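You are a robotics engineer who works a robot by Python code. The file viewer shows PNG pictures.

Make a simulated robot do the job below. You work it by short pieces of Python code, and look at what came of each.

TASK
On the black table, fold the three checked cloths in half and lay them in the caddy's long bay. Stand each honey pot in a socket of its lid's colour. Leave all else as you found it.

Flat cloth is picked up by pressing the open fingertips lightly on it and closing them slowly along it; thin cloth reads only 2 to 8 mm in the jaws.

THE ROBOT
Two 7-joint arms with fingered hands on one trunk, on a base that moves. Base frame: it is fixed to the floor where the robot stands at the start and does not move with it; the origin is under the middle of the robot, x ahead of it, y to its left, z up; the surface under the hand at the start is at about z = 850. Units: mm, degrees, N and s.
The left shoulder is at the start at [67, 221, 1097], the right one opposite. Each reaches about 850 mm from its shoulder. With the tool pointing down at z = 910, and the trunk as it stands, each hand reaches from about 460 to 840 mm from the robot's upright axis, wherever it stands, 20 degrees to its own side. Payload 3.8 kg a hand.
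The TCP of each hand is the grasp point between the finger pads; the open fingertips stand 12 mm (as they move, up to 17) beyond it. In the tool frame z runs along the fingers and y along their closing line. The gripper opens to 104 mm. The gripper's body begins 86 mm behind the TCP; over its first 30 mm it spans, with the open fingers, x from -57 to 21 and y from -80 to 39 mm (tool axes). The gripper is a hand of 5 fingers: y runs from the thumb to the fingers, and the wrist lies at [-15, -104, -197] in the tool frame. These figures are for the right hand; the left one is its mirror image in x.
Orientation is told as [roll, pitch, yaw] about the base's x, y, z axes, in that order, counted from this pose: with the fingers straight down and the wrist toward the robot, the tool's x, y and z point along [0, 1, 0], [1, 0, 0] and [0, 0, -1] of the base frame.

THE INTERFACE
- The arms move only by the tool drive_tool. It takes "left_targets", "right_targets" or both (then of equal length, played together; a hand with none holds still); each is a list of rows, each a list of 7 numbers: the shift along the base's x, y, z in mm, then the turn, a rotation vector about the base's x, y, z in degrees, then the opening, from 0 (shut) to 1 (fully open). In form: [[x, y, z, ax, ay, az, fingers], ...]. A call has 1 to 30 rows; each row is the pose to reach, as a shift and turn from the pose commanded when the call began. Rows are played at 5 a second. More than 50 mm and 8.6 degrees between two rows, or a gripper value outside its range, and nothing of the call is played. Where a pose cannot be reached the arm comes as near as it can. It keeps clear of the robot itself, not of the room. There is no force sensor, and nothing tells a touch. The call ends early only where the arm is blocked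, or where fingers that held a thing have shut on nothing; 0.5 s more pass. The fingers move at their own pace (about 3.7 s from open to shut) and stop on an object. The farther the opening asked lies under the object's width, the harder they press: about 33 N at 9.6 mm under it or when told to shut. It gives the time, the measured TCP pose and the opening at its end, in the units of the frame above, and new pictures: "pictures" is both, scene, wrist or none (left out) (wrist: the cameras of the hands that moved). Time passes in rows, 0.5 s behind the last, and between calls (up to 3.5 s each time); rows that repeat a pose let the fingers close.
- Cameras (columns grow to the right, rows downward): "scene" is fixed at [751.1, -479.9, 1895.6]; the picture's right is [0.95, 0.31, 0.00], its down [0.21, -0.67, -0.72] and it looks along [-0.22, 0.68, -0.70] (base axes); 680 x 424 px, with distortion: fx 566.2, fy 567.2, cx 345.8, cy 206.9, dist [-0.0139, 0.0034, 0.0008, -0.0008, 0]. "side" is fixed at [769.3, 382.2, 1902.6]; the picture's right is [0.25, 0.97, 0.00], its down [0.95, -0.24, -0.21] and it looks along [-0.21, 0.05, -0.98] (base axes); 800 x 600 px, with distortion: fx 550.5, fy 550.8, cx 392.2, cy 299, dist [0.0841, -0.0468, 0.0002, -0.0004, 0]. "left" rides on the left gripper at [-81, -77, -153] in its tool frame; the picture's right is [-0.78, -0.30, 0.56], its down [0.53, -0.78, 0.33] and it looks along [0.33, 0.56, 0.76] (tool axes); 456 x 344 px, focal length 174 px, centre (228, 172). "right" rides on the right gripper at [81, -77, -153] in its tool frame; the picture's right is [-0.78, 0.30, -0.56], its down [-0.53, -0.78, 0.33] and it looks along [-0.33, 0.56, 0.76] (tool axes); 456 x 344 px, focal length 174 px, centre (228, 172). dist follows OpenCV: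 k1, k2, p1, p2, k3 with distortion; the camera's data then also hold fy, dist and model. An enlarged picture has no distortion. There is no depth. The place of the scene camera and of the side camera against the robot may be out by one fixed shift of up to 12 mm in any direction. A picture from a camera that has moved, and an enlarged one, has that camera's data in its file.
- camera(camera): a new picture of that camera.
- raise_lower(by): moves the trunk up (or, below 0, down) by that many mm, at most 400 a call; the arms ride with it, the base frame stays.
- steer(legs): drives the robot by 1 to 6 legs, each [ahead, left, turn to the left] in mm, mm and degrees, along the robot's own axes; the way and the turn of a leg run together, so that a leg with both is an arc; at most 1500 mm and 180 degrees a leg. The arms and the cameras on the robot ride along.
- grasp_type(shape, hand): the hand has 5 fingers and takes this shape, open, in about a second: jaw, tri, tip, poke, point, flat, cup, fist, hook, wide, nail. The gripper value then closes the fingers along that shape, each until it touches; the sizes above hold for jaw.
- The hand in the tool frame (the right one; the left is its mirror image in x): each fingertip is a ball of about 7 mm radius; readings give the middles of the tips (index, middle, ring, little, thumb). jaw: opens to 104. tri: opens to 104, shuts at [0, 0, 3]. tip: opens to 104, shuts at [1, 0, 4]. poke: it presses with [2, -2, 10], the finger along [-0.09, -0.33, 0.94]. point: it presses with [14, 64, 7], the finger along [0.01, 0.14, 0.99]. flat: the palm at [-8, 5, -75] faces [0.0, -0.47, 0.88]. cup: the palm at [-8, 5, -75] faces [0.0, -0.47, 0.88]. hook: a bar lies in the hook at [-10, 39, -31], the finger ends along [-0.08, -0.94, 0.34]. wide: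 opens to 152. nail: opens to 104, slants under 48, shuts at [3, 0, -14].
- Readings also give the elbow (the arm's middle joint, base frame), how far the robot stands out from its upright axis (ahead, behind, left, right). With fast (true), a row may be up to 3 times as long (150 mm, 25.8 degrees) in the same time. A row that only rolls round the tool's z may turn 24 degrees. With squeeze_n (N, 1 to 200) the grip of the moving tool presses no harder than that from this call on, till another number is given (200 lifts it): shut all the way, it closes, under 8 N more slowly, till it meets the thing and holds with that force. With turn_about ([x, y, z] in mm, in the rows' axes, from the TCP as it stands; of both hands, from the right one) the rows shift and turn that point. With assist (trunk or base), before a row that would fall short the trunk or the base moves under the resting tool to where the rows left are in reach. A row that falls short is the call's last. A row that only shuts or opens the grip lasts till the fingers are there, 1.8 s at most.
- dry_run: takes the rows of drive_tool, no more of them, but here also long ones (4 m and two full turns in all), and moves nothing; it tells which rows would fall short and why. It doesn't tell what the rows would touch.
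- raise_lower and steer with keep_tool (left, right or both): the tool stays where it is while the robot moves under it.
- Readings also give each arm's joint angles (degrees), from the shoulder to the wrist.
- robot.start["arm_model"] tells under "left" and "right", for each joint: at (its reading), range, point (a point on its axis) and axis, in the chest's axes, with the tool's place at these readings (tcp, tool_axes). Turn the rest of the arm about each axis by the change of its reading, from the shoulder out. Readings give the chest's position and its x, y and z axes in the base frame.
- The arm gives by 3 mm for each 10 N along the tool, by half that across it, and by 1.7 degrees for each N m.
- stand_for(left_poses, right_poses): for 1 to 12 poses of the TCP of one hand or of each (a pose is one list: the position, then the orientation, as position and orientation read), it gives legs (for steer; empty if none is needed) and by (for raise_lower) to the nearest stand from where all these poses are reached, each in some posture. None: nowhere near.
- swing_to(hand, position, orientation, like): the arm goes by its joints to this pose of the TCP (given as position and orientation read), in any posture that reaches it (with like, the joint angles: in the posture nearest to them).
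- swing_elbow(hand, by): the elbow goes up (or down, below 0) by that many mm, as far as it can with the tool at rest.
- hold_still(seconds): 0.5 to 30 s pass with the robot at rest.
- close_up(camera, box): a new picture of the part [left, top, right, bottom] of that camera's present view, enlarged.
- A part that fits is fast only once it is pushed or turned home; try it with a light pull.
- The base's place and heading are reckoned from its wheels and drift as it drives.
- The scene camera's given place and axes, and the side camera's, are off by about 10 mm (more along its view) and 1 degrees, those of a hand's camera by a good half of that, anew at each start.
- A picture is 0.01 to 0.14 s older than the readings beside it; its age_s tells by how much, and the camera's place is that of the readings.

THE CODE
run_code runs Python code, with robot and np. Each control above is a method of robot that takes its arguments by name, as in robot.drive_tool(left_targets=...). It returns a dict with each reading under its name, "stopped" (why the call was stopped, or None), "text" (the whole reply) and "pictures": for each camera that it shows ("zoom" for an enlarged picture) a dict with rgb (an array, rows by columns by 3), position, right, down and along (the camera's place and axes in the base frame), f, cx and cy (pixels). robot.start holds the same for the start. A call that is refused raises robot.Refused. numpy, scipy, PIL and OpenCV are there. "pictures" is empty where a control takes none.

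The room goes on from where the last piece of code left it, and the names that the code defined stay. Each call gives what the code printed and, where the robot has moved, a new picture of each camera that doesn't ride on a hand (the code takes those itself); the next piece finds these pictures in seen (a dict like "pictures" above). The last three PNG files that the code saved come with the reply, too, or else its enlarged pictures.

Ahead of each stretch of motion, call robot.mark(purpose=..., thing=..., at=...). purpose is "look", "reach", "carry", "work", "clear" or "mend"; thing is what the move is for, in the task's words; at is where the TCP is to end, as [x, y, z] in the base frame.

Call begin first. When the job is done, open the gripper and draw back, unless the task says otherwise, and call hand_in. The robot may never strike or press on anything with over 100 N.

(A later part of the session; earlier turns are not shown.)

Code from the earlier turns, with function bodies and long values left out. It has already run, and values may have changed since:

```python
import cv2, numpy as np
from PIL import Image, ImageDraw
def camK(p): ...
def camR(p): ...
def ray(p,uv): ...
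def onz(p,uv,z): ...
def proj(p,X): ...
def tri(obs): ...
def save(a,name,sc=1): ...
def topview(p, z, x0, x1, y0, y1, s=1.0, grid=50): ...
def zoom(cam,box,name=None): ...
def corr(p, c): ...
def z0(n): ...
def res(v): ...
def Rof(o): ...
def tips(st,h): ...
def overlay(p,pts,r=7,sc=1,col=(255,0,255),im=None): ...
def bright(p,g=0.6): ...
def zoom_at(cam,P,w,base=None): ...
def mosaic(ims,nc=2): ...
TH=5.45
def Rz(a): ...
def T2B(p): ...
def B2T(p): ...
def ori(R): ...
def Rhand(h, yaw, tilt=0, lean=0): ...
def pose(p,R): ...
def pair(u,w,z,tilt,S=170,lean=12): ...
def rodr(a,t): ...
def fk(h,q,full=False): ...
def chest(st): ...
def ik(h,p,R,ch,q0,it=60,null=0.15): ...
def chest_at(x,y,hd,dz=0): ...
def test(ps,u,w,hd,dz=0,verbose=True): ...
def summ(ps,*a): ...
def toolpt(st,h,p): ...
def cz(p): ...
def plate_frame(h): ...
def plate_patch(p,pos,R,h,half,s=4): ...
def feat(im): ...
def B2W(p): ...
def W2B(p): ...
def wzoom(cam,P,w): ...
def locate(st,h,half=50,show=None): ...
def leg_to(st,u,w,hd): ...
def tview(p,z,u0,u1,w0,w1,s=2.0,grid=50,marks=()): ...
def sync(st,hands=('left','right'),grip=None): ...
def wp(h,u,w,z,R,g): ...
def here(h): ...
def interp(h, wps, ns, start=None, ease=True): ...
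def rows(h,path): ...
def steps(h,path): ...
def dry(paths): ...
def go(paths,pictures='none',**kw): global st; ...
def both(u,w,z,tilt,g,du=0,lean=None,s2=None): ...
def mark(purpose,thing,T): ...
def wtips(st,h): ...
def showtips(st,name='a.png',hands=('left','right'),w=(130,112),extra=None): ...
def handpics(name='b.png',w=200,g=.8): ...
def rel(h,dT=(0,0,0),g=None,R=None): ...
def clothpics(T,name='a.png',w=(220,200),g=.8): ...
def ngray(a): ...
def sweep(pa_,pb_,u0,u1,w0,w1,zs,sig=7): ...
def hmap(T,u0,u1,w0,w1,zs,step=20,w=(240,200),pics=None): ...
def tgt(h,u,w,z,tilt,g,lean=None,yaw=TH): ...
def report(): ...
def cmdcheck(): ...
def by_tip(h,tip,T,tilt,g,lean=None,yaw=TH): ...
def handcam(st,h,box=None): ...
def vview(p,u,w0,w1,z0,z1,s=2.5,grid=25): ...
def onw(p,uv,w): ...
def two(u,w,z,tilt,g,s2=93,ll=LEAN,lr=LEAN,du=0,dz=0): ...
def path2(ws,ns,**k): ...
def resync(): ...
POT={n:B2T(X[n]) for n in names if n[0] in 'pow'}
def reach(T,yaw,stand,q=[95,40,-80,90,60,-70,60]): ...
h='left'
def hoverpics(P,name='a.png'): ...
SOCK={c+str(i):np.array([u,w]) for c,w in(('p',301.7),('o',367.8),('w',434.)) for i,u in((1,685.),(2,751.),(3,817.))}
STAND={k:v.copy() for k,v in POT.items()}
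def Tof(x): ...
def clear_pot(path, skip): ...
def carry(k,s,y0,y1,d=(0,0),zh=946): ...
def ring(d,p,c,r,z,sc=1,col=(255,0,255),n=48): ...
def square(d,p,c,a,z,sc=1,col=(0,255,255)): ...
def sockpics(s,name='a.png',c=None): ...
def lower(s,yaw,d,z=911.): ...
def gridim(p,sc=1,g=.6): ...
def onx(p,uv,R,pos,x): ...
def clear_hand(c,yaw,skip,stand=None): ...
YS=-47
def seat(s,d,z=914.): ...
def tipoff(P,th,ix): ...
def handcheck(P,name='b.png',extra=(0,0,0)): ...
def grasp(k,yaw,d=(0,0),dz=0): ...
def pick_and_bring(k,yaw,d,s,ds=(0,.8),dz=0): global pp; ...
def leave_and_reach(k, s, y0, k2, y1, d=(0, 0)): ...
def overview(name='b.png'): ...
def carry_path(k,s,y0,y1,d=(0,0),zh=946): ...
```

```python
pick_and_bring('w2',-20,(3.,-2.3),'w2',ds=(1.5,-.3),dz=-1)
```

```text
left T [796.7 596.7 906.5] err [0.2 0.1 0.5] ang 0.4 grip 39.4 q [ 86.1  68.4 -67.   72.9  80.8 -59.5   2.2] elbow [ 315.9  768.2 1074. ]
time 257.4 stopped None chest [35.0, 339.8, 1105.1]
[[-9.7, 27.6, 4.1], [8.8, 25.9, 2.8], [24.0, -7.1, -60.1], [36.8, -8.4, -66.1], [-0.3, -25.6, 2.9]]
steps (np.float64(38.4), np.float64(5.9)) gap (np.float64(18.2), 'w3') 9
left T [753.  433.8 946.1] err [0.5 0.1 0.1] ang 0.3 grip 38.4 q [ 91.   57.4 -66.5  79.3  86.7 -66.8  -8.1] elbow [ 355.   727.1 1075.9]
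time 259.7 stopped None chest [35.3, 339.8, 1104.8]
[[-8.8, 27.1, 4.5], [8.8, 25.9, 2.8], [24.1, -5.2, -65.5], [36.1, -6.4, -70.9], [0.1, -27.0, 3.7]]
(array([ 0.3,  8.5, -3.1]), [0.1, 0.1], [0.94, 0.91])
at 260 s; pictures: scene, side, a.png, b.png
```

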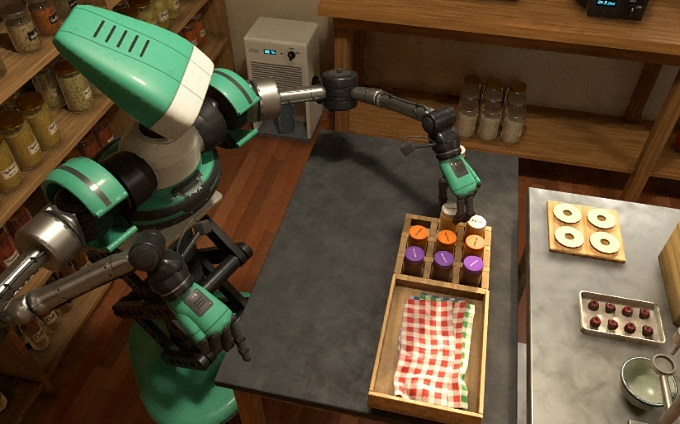

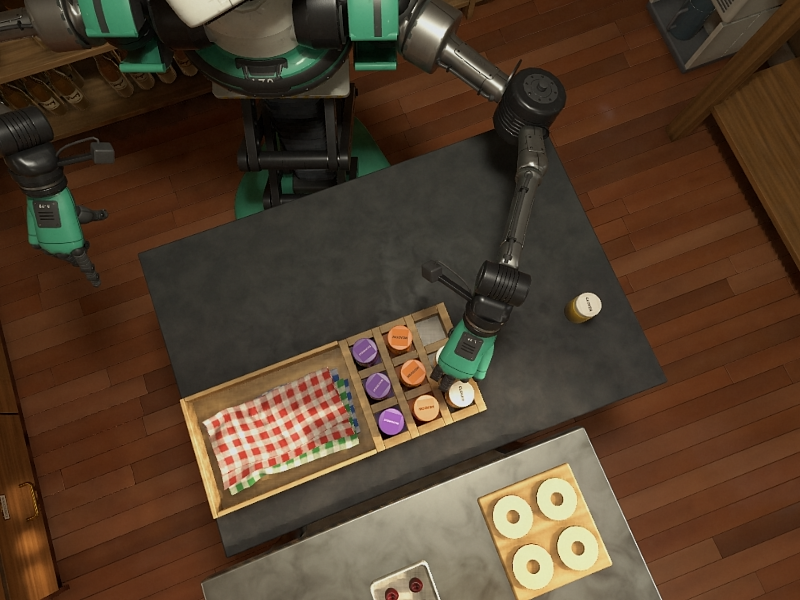

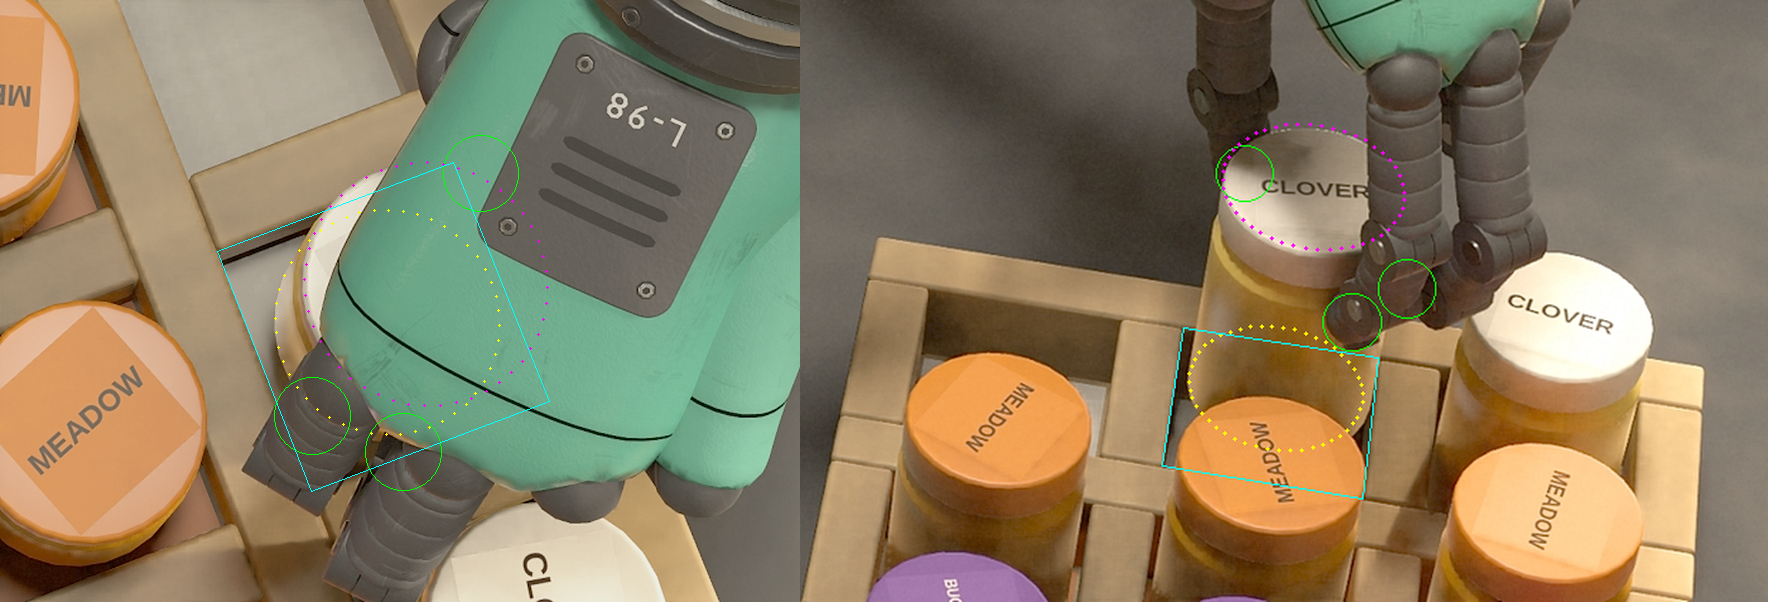

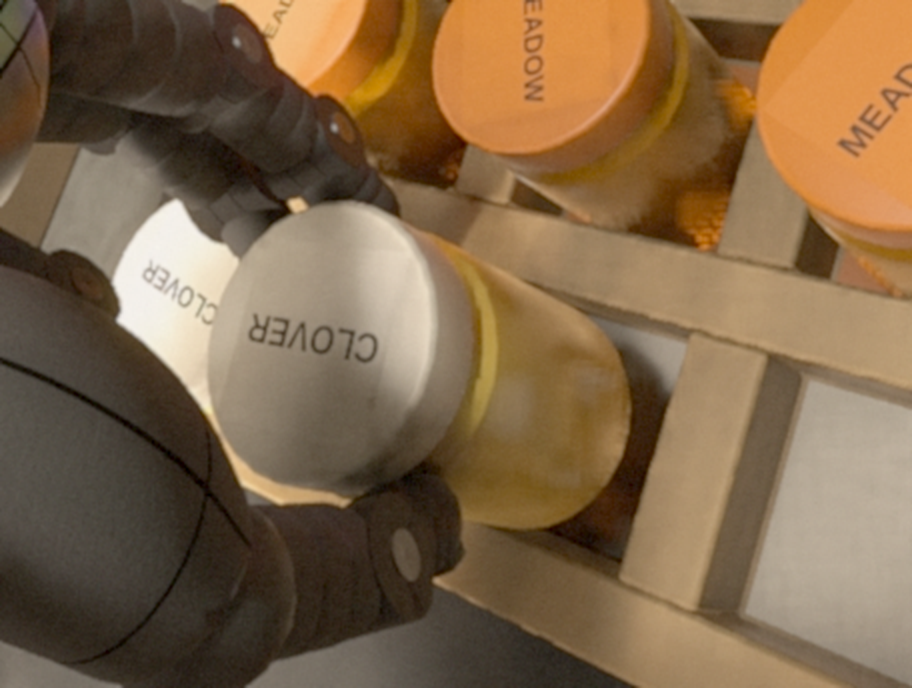

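```python
if seat('w2',(1.,.1),914.5):
    leave_and_reach('w2','w2',YS,'w1',-5,d=(4.8,-4))
    handcheck(POT['w1'],'c.png',extra=(-4.8,4,0))
else: pp=sockpics('w2')
```

```text
left T [752.4 434.1 915.3] err [ 0.4 -0.   0.8] ang 0.3 grip 38.4 q [ 87.5  58.  -66.8  80.1  86.  -63.2  -8.4] elbow [ 351.8  730.  1066. ]
time 260.9 stopped None chest [35.0, 339.8, 1104.9]
[[-8.8, 27.1, 4.5], [8.8, 25.9, 2.8], [24.1, -5.2, -65.5], [36.1, -6.4, -70.9], [0.1, -27.0, 3.7]]
left T [752.6 433.8 914.8] err [ 0.6 -0.2  0.3] ang 0.3 grip 55.0 q [ 87.5  58.  -66.8  80.1  86.  -63.2  -8.4] elbow [ 351.8  730.  1066. ]
time 262.4 stopped None chest [35.1, 339.7, 1104.8]
[[-9.0, 35.4, 3.8], [9.4, 33.4, 4.1], [25.2, -6.3, -57.7], [35.6, -9.2, -64.0], [0.2, -36.0, 2.9]]
steps (np.float64(37.8), np.float64(5.5)) 12 finger gap at next (99, None)
left T [752.6 709.9 942. ] err [0.5 0.3 0. ] ang 0.2 grip 67.2 q [ 85.8  84.1 -65.1  81.   79.8 -62.7  11.8] elbow [ 251.2  810.8 1093.9]
time 265.3 stopped None chest [35.1, 339.7, 1104.7]
[[-9.4, 41.5, 4.0], [8.7, 40.8, 3.9], [25.1, -6.5, -55.9], [35.5, -8.8, -62.7], [-1.3, -42.0, 2.6]]
(array([-3.9, 11.1, -5.1]), [0.8, 0.8], [0.93, 0.49])
at 265 s; pictures: scene, side, a.png, b.png, c.png
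```

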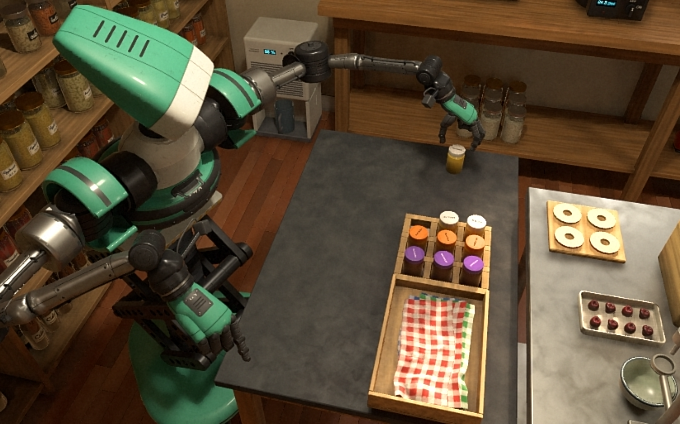

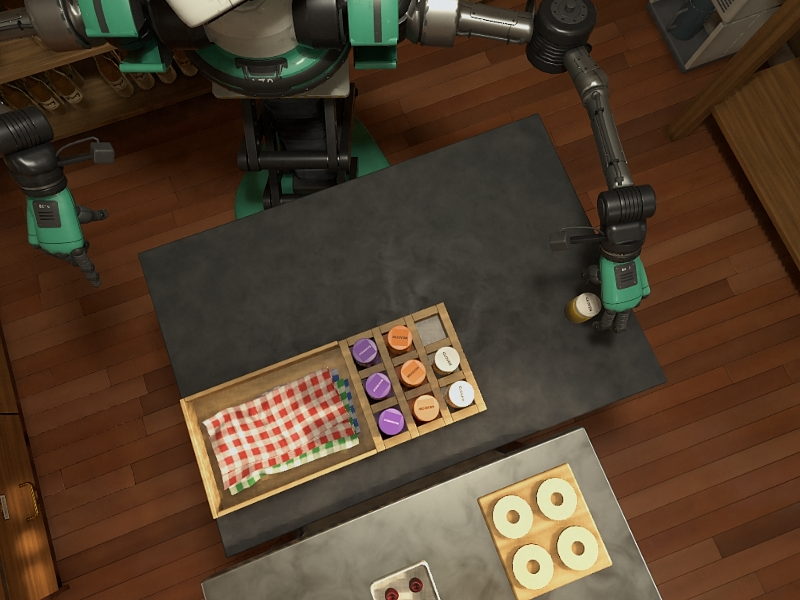

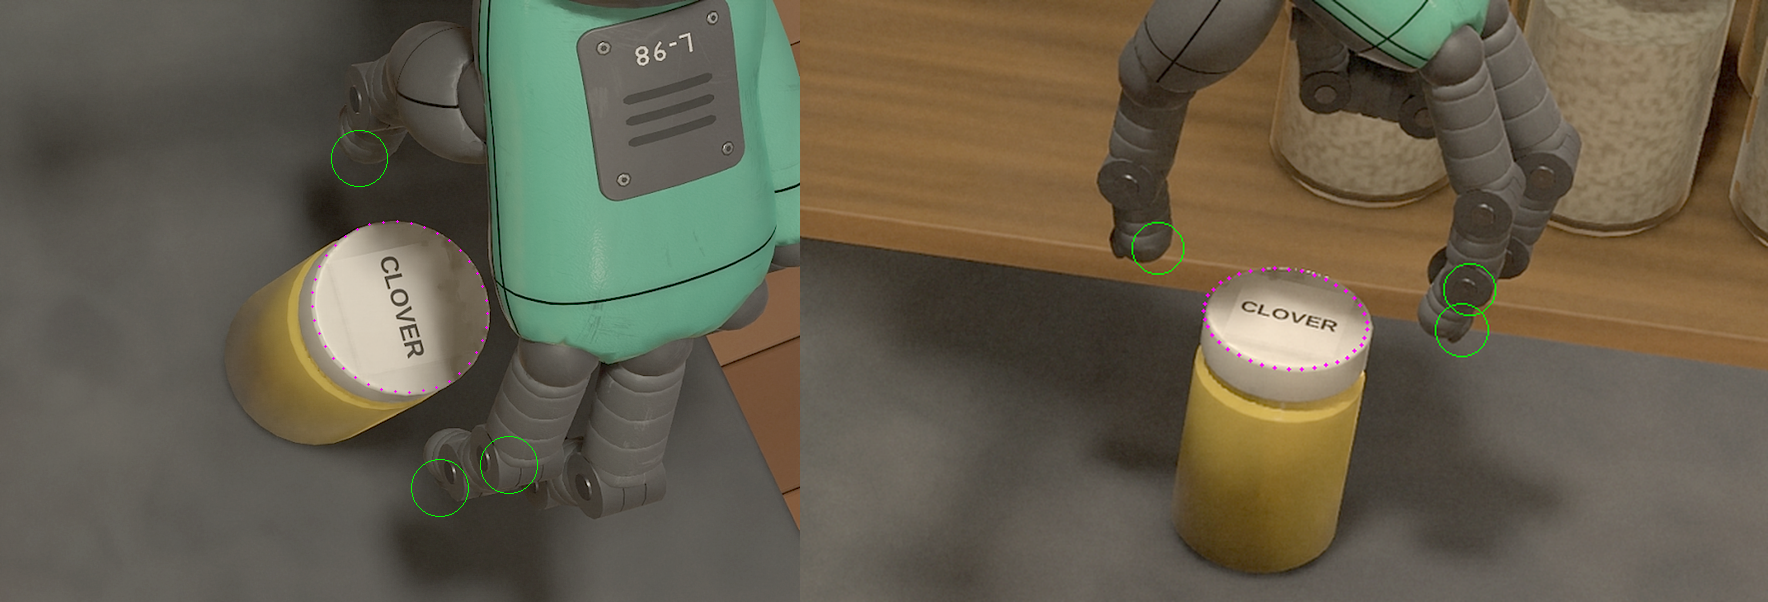

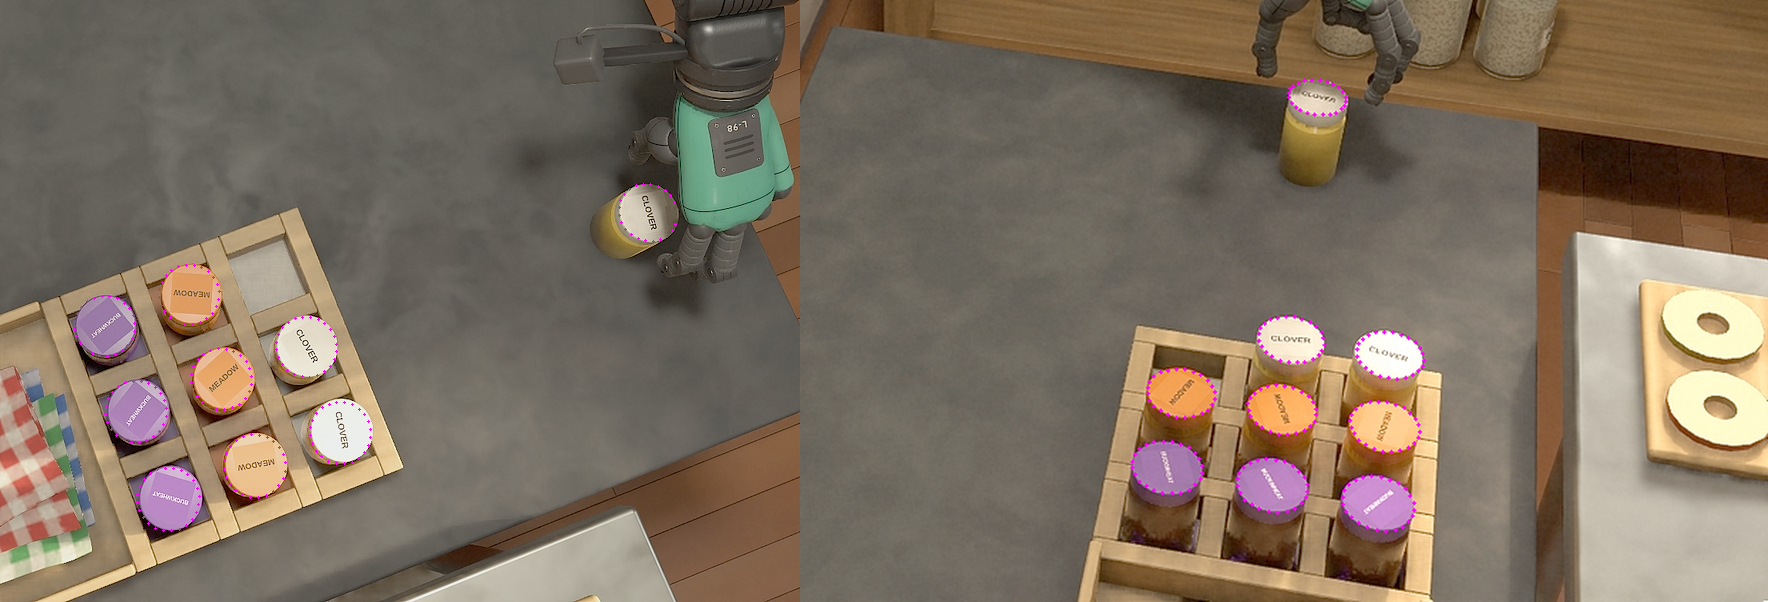

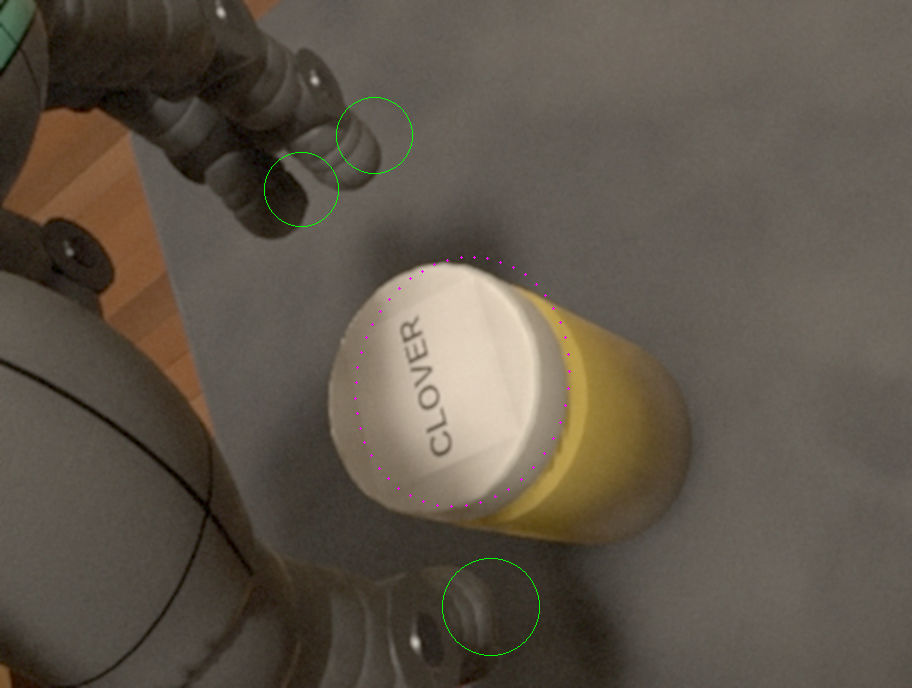

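```python
pick_and_bring('w1',-5,(4.1,-3.8),'w1',ds=(0.,.4),dz=0)
```

```text
left T [751.3 709.6 906.9] err [-0.1 -0.3 -0.1] ang 0.2 grip 37.6 q [ 82.   85.  -67.   82.   80.2 -57.2  12.9] elbow [ 246.   812.9 1091. ]
time 267.7 stopped None chest [35.1, 339.8, 1104.7]
[[-9.0, 27.4, 3.6], [9.6, 27.3, 4.2], [25.5, -7.1, -60.3], [35.4, -7.9, -66.4], [-0.4, -25.7, 3.3]]
steps (np.float64(36.7), np.float64(4.6)) gap (np.float64(20.3), 'w2') 13
left T [685.3 434.1 946.6] err [ 0.3 -0.2  0.6] ang 0.4 grip 37.0 q [ 88.7  68.5 -66.6  99.2  86.2 -64.9   2. ] elbow [ 316.1  768.  1080. ]
time 270.7 stopped None chest [35.2, 339.9, 1105.1]
[[-9.4, 26.0, 4.1], [8.8, 26.0, 2.3], [25.4, -4.9, -66.0], [36.8, -5.4, -70.6], [0.3, -26.7, 3.2]]
(array([ 0.7,  7.7, -2.7]), [0.2, 0.2], [0.95, 0.91])
at 271 s; pictures: scene, side, a.png, b.png
```

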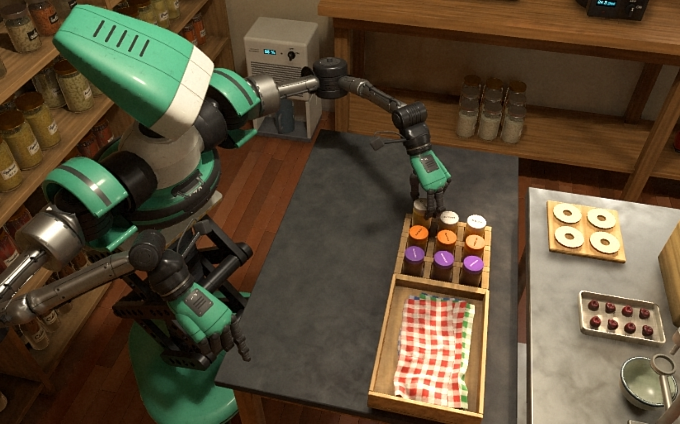

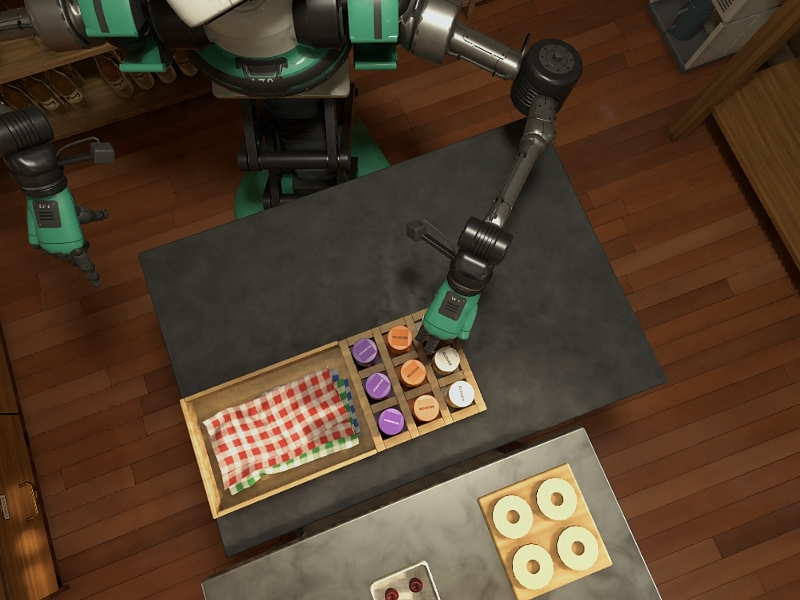

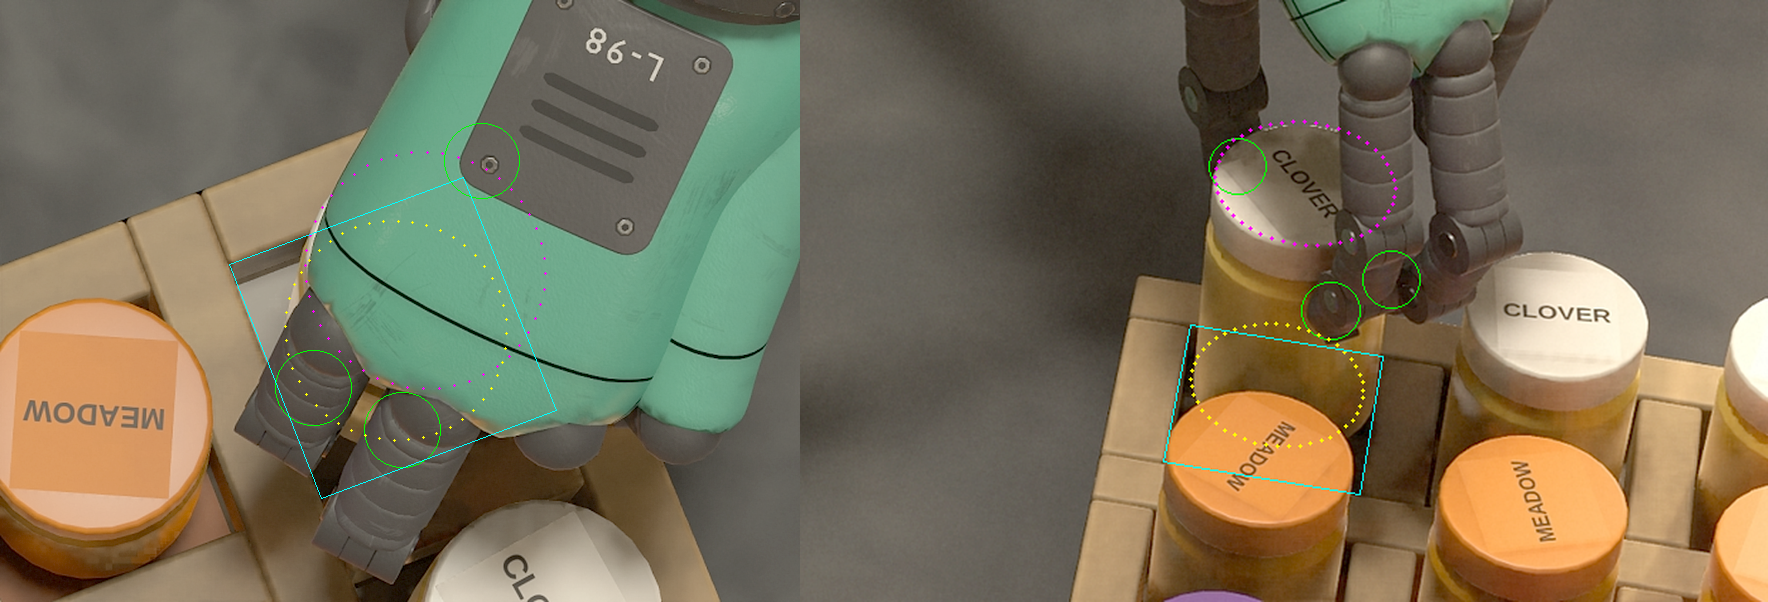

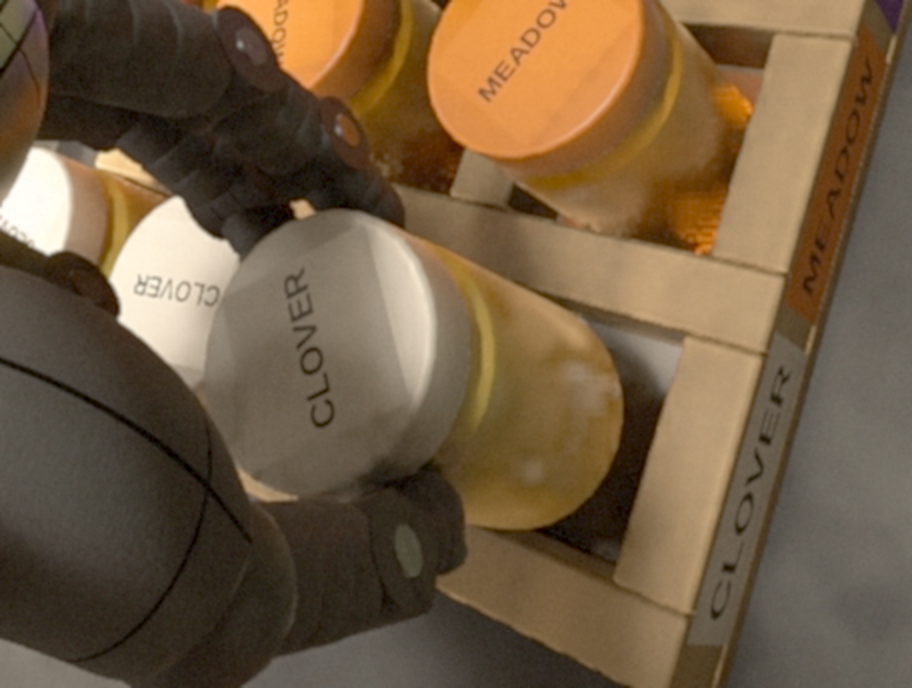

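```python
if seat('w1',(-.7,1.),915.):
    STAND['w1']=np.r_[SOCK['w1'],929.5]
    A=here(h)[:2];E=np.array([590.,530.])
    mark('clear','white honey pot',(*E,1020))
    go({h:[rel(h,g=.53)]})
    f=lambda q,z,y,g:tgt(h,q[0],q[1],z,0,g,lean=0,yaw=TH+y)
    path=interp(h,[f(A,928,YS,.53),f(A+[-1,1],955,YS,.53),f(A+[-14,14],982,YS+1,.6),f(E,1020,-38,1.)],[1,1,1,7])
    r=robot.dry_run(left_targets=rows(h,path))['text'].split('\n')[0];print(r,steps(h,path))
    if r.startswith('every row'): go({h:path})
    overview('b.png')
    clothpics((750,220,890),'a.png',w=(380,330))
else: pp=sockpics('w1')
```

```text
left T [684.9 434.5 916.8] err [ 0.7 -0.5  1.8] ang 0.2 grip 37.0 q [ 85.5  68.9 -67.6  99.8  84.5 -61.4   2. ] elbow [ 313.2  769.  1072.7]
time 271.9 stopped None chest [34.8, 339.7, 1105.2]
[[-9.0, 27.4, 3.5], [8.8, 26.0, 2.3], [25.4, -4.9, -66.0], [36.8, -5.4, -70.6], [-0.9, -27.5, 3.3]]
left T [685.  435.4 915.2] err [0.7 0.4 0.2] ang 0.2 grip 55.4 q [ 85.3  69.  -67.6  99.8  84.5 -61.3   1.9] elbow [ 313.  770. 1072.]
time 273.4 stopped None chest [35.0, 339.8, 1105.1]
every row is in reach (np.float64(32.7), np.float64(1.5))
left T [ 589.3  530.1 1020.1] err [-0.7  0.   0.1] ang 0.2 grip 98.0 q [ 90.6  93.7 -57.5 119.4  96.2 -71.8   9. ] elbow [ 204.  827. 1112.]
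time 275.8 stopped None chest [34.9, 339.8, 1105.1]
at 276 s; pictures: scene, side, b.png, a.png
```

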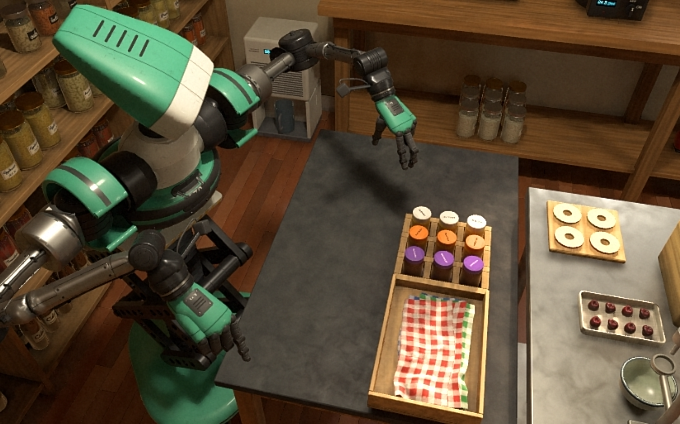

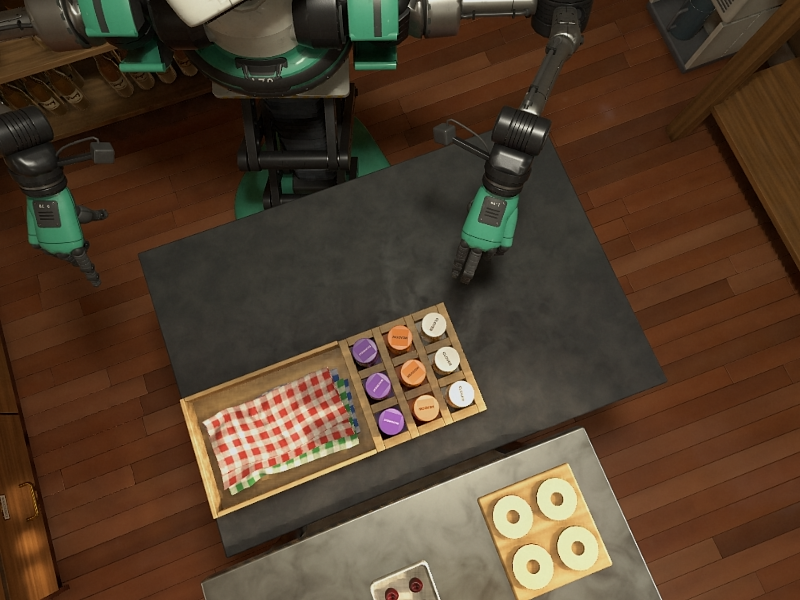

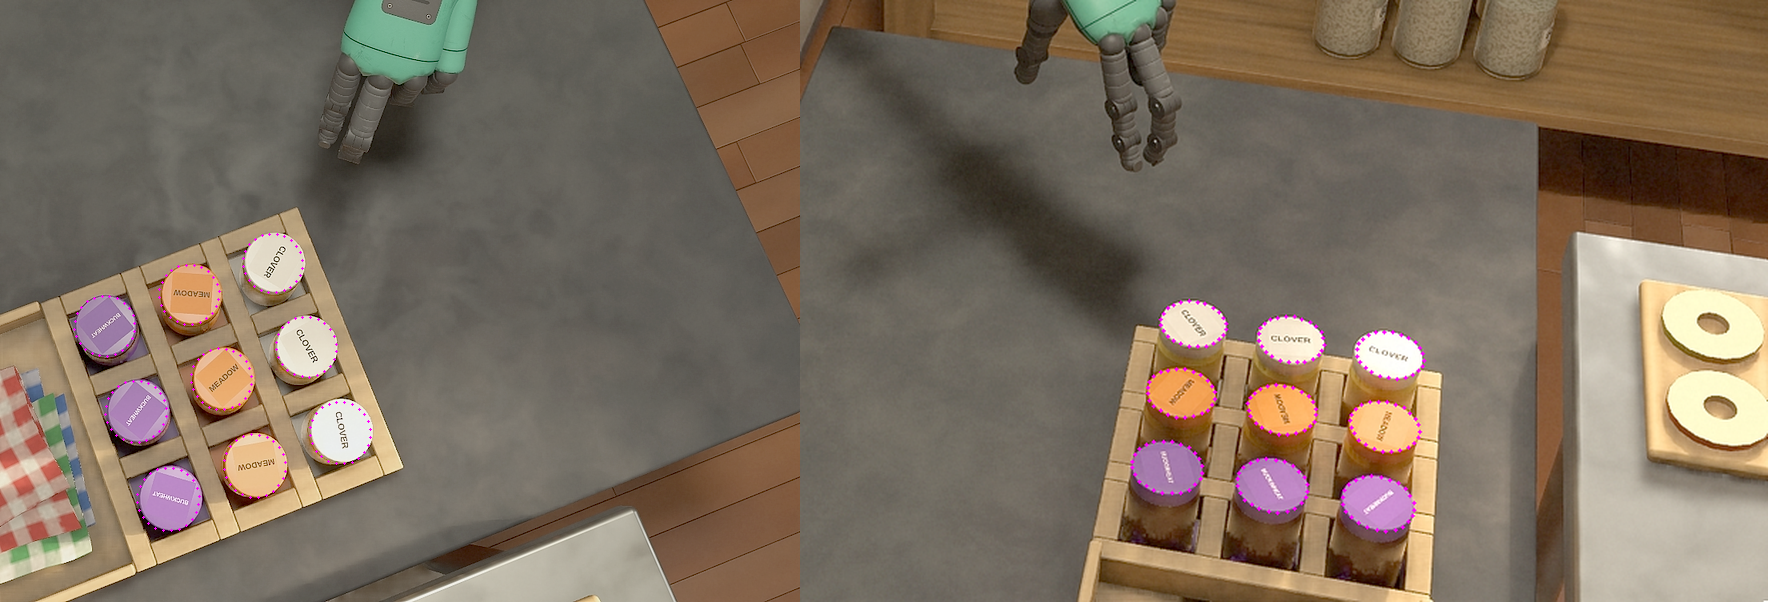

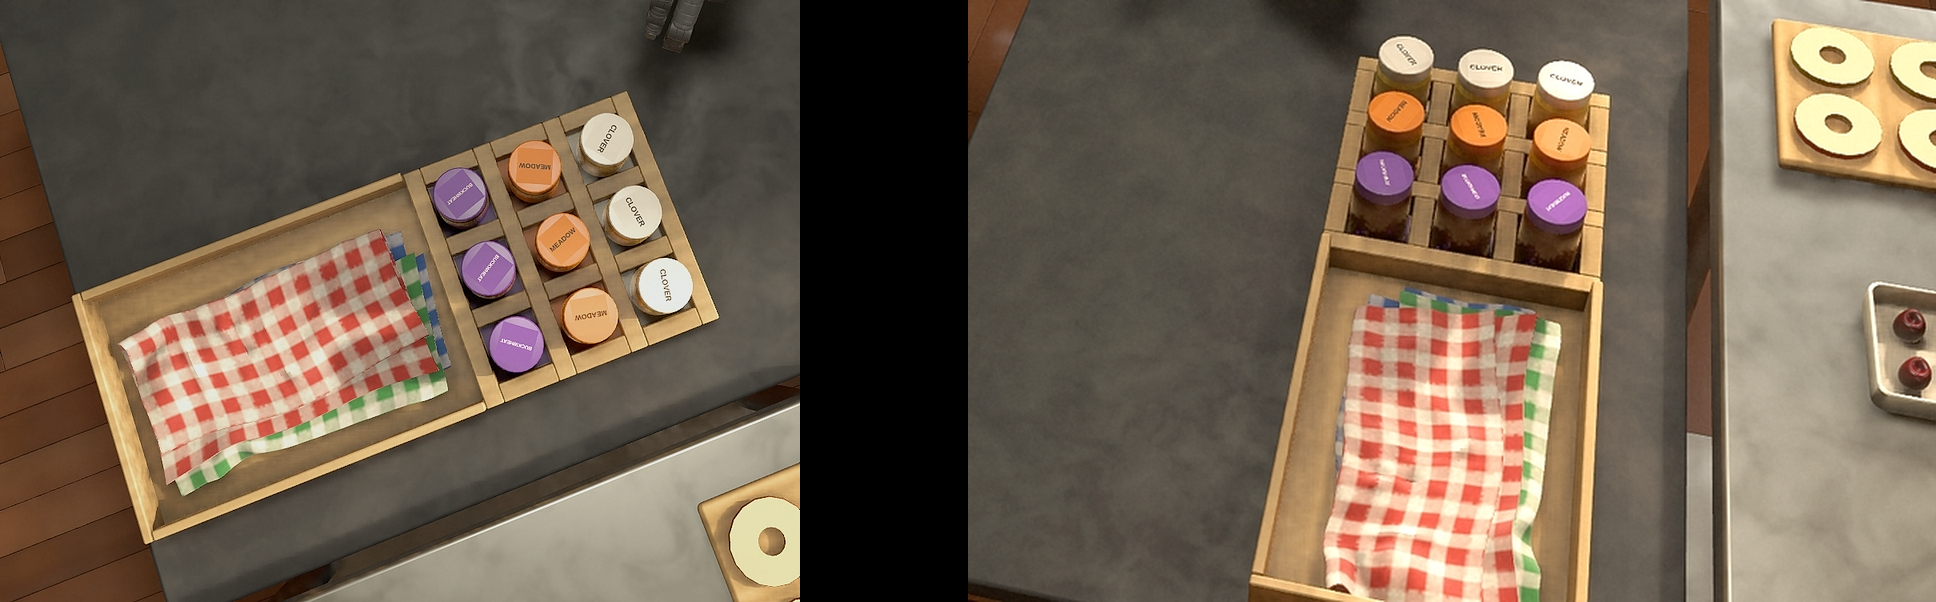

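```python
s0=robot.start['pictures']
now={c:robot.camera(camera=c)['pictures'][c] for c in('side','scene')}
mosaic([Image.fromarray(s0['side']['rgb']),Image.fromarray(now['side']['rgb'])]).save('a.png')
mosaic([Image.fromarray(s0['scene']['rgb']),Image.fromarray(now['scene']['rgb'])]).save('b.png')
```

```text
at 276 s; pictures: a.png, b.png
```

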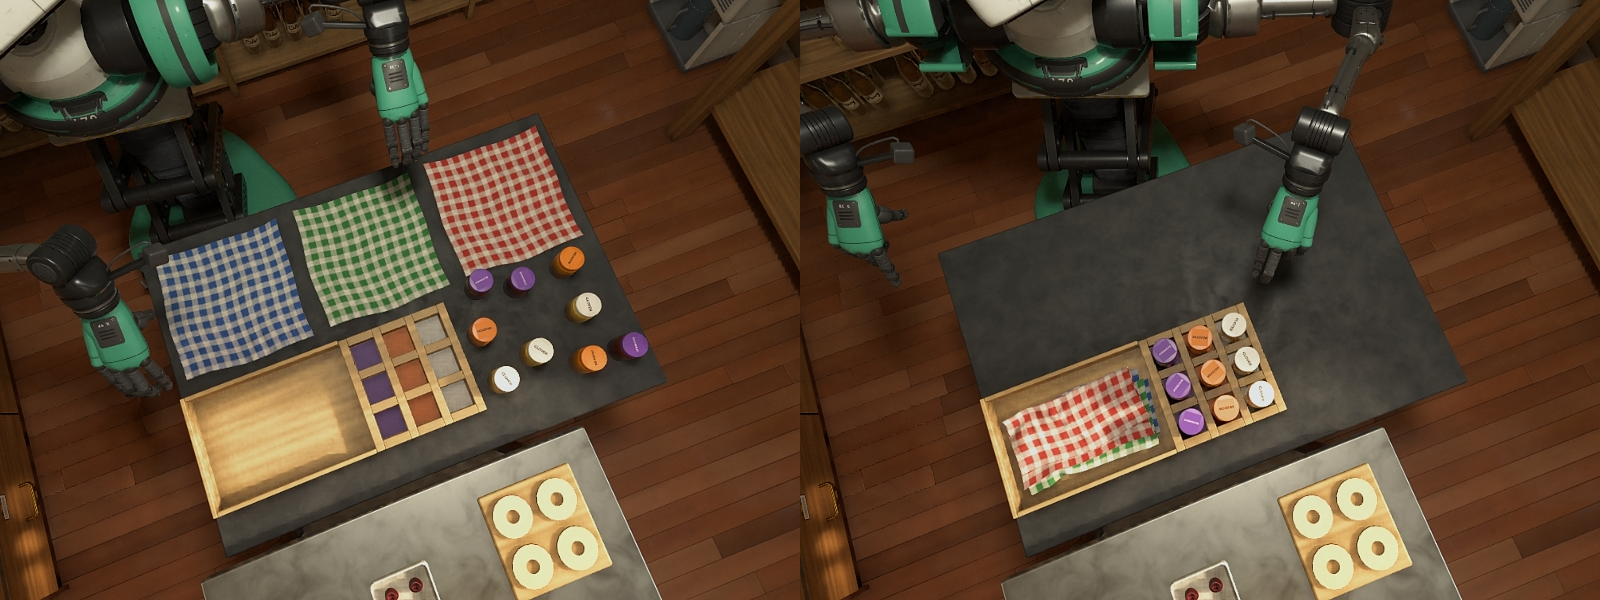

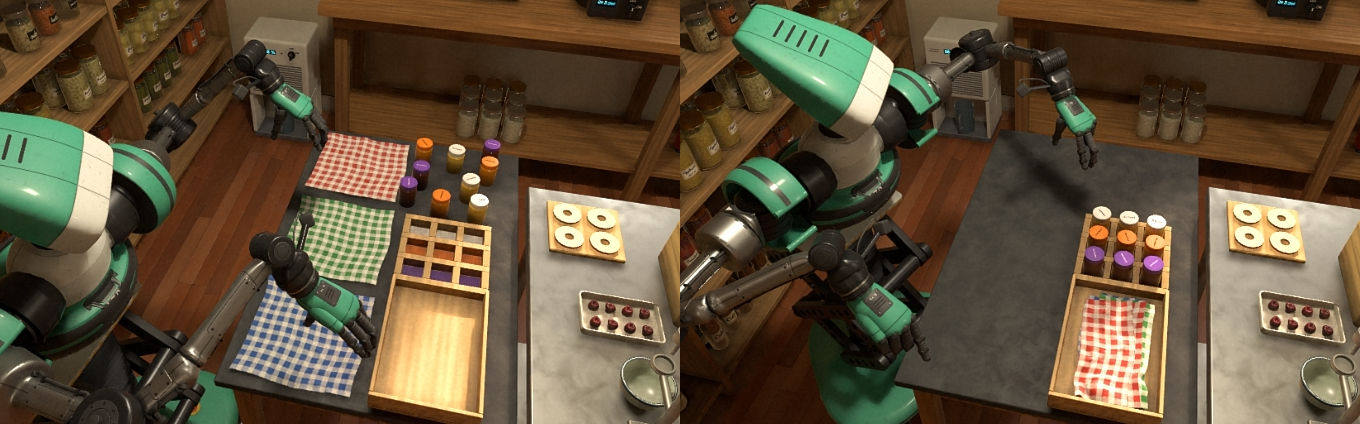

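Request:
hand_in()

```text
Handed in.
```

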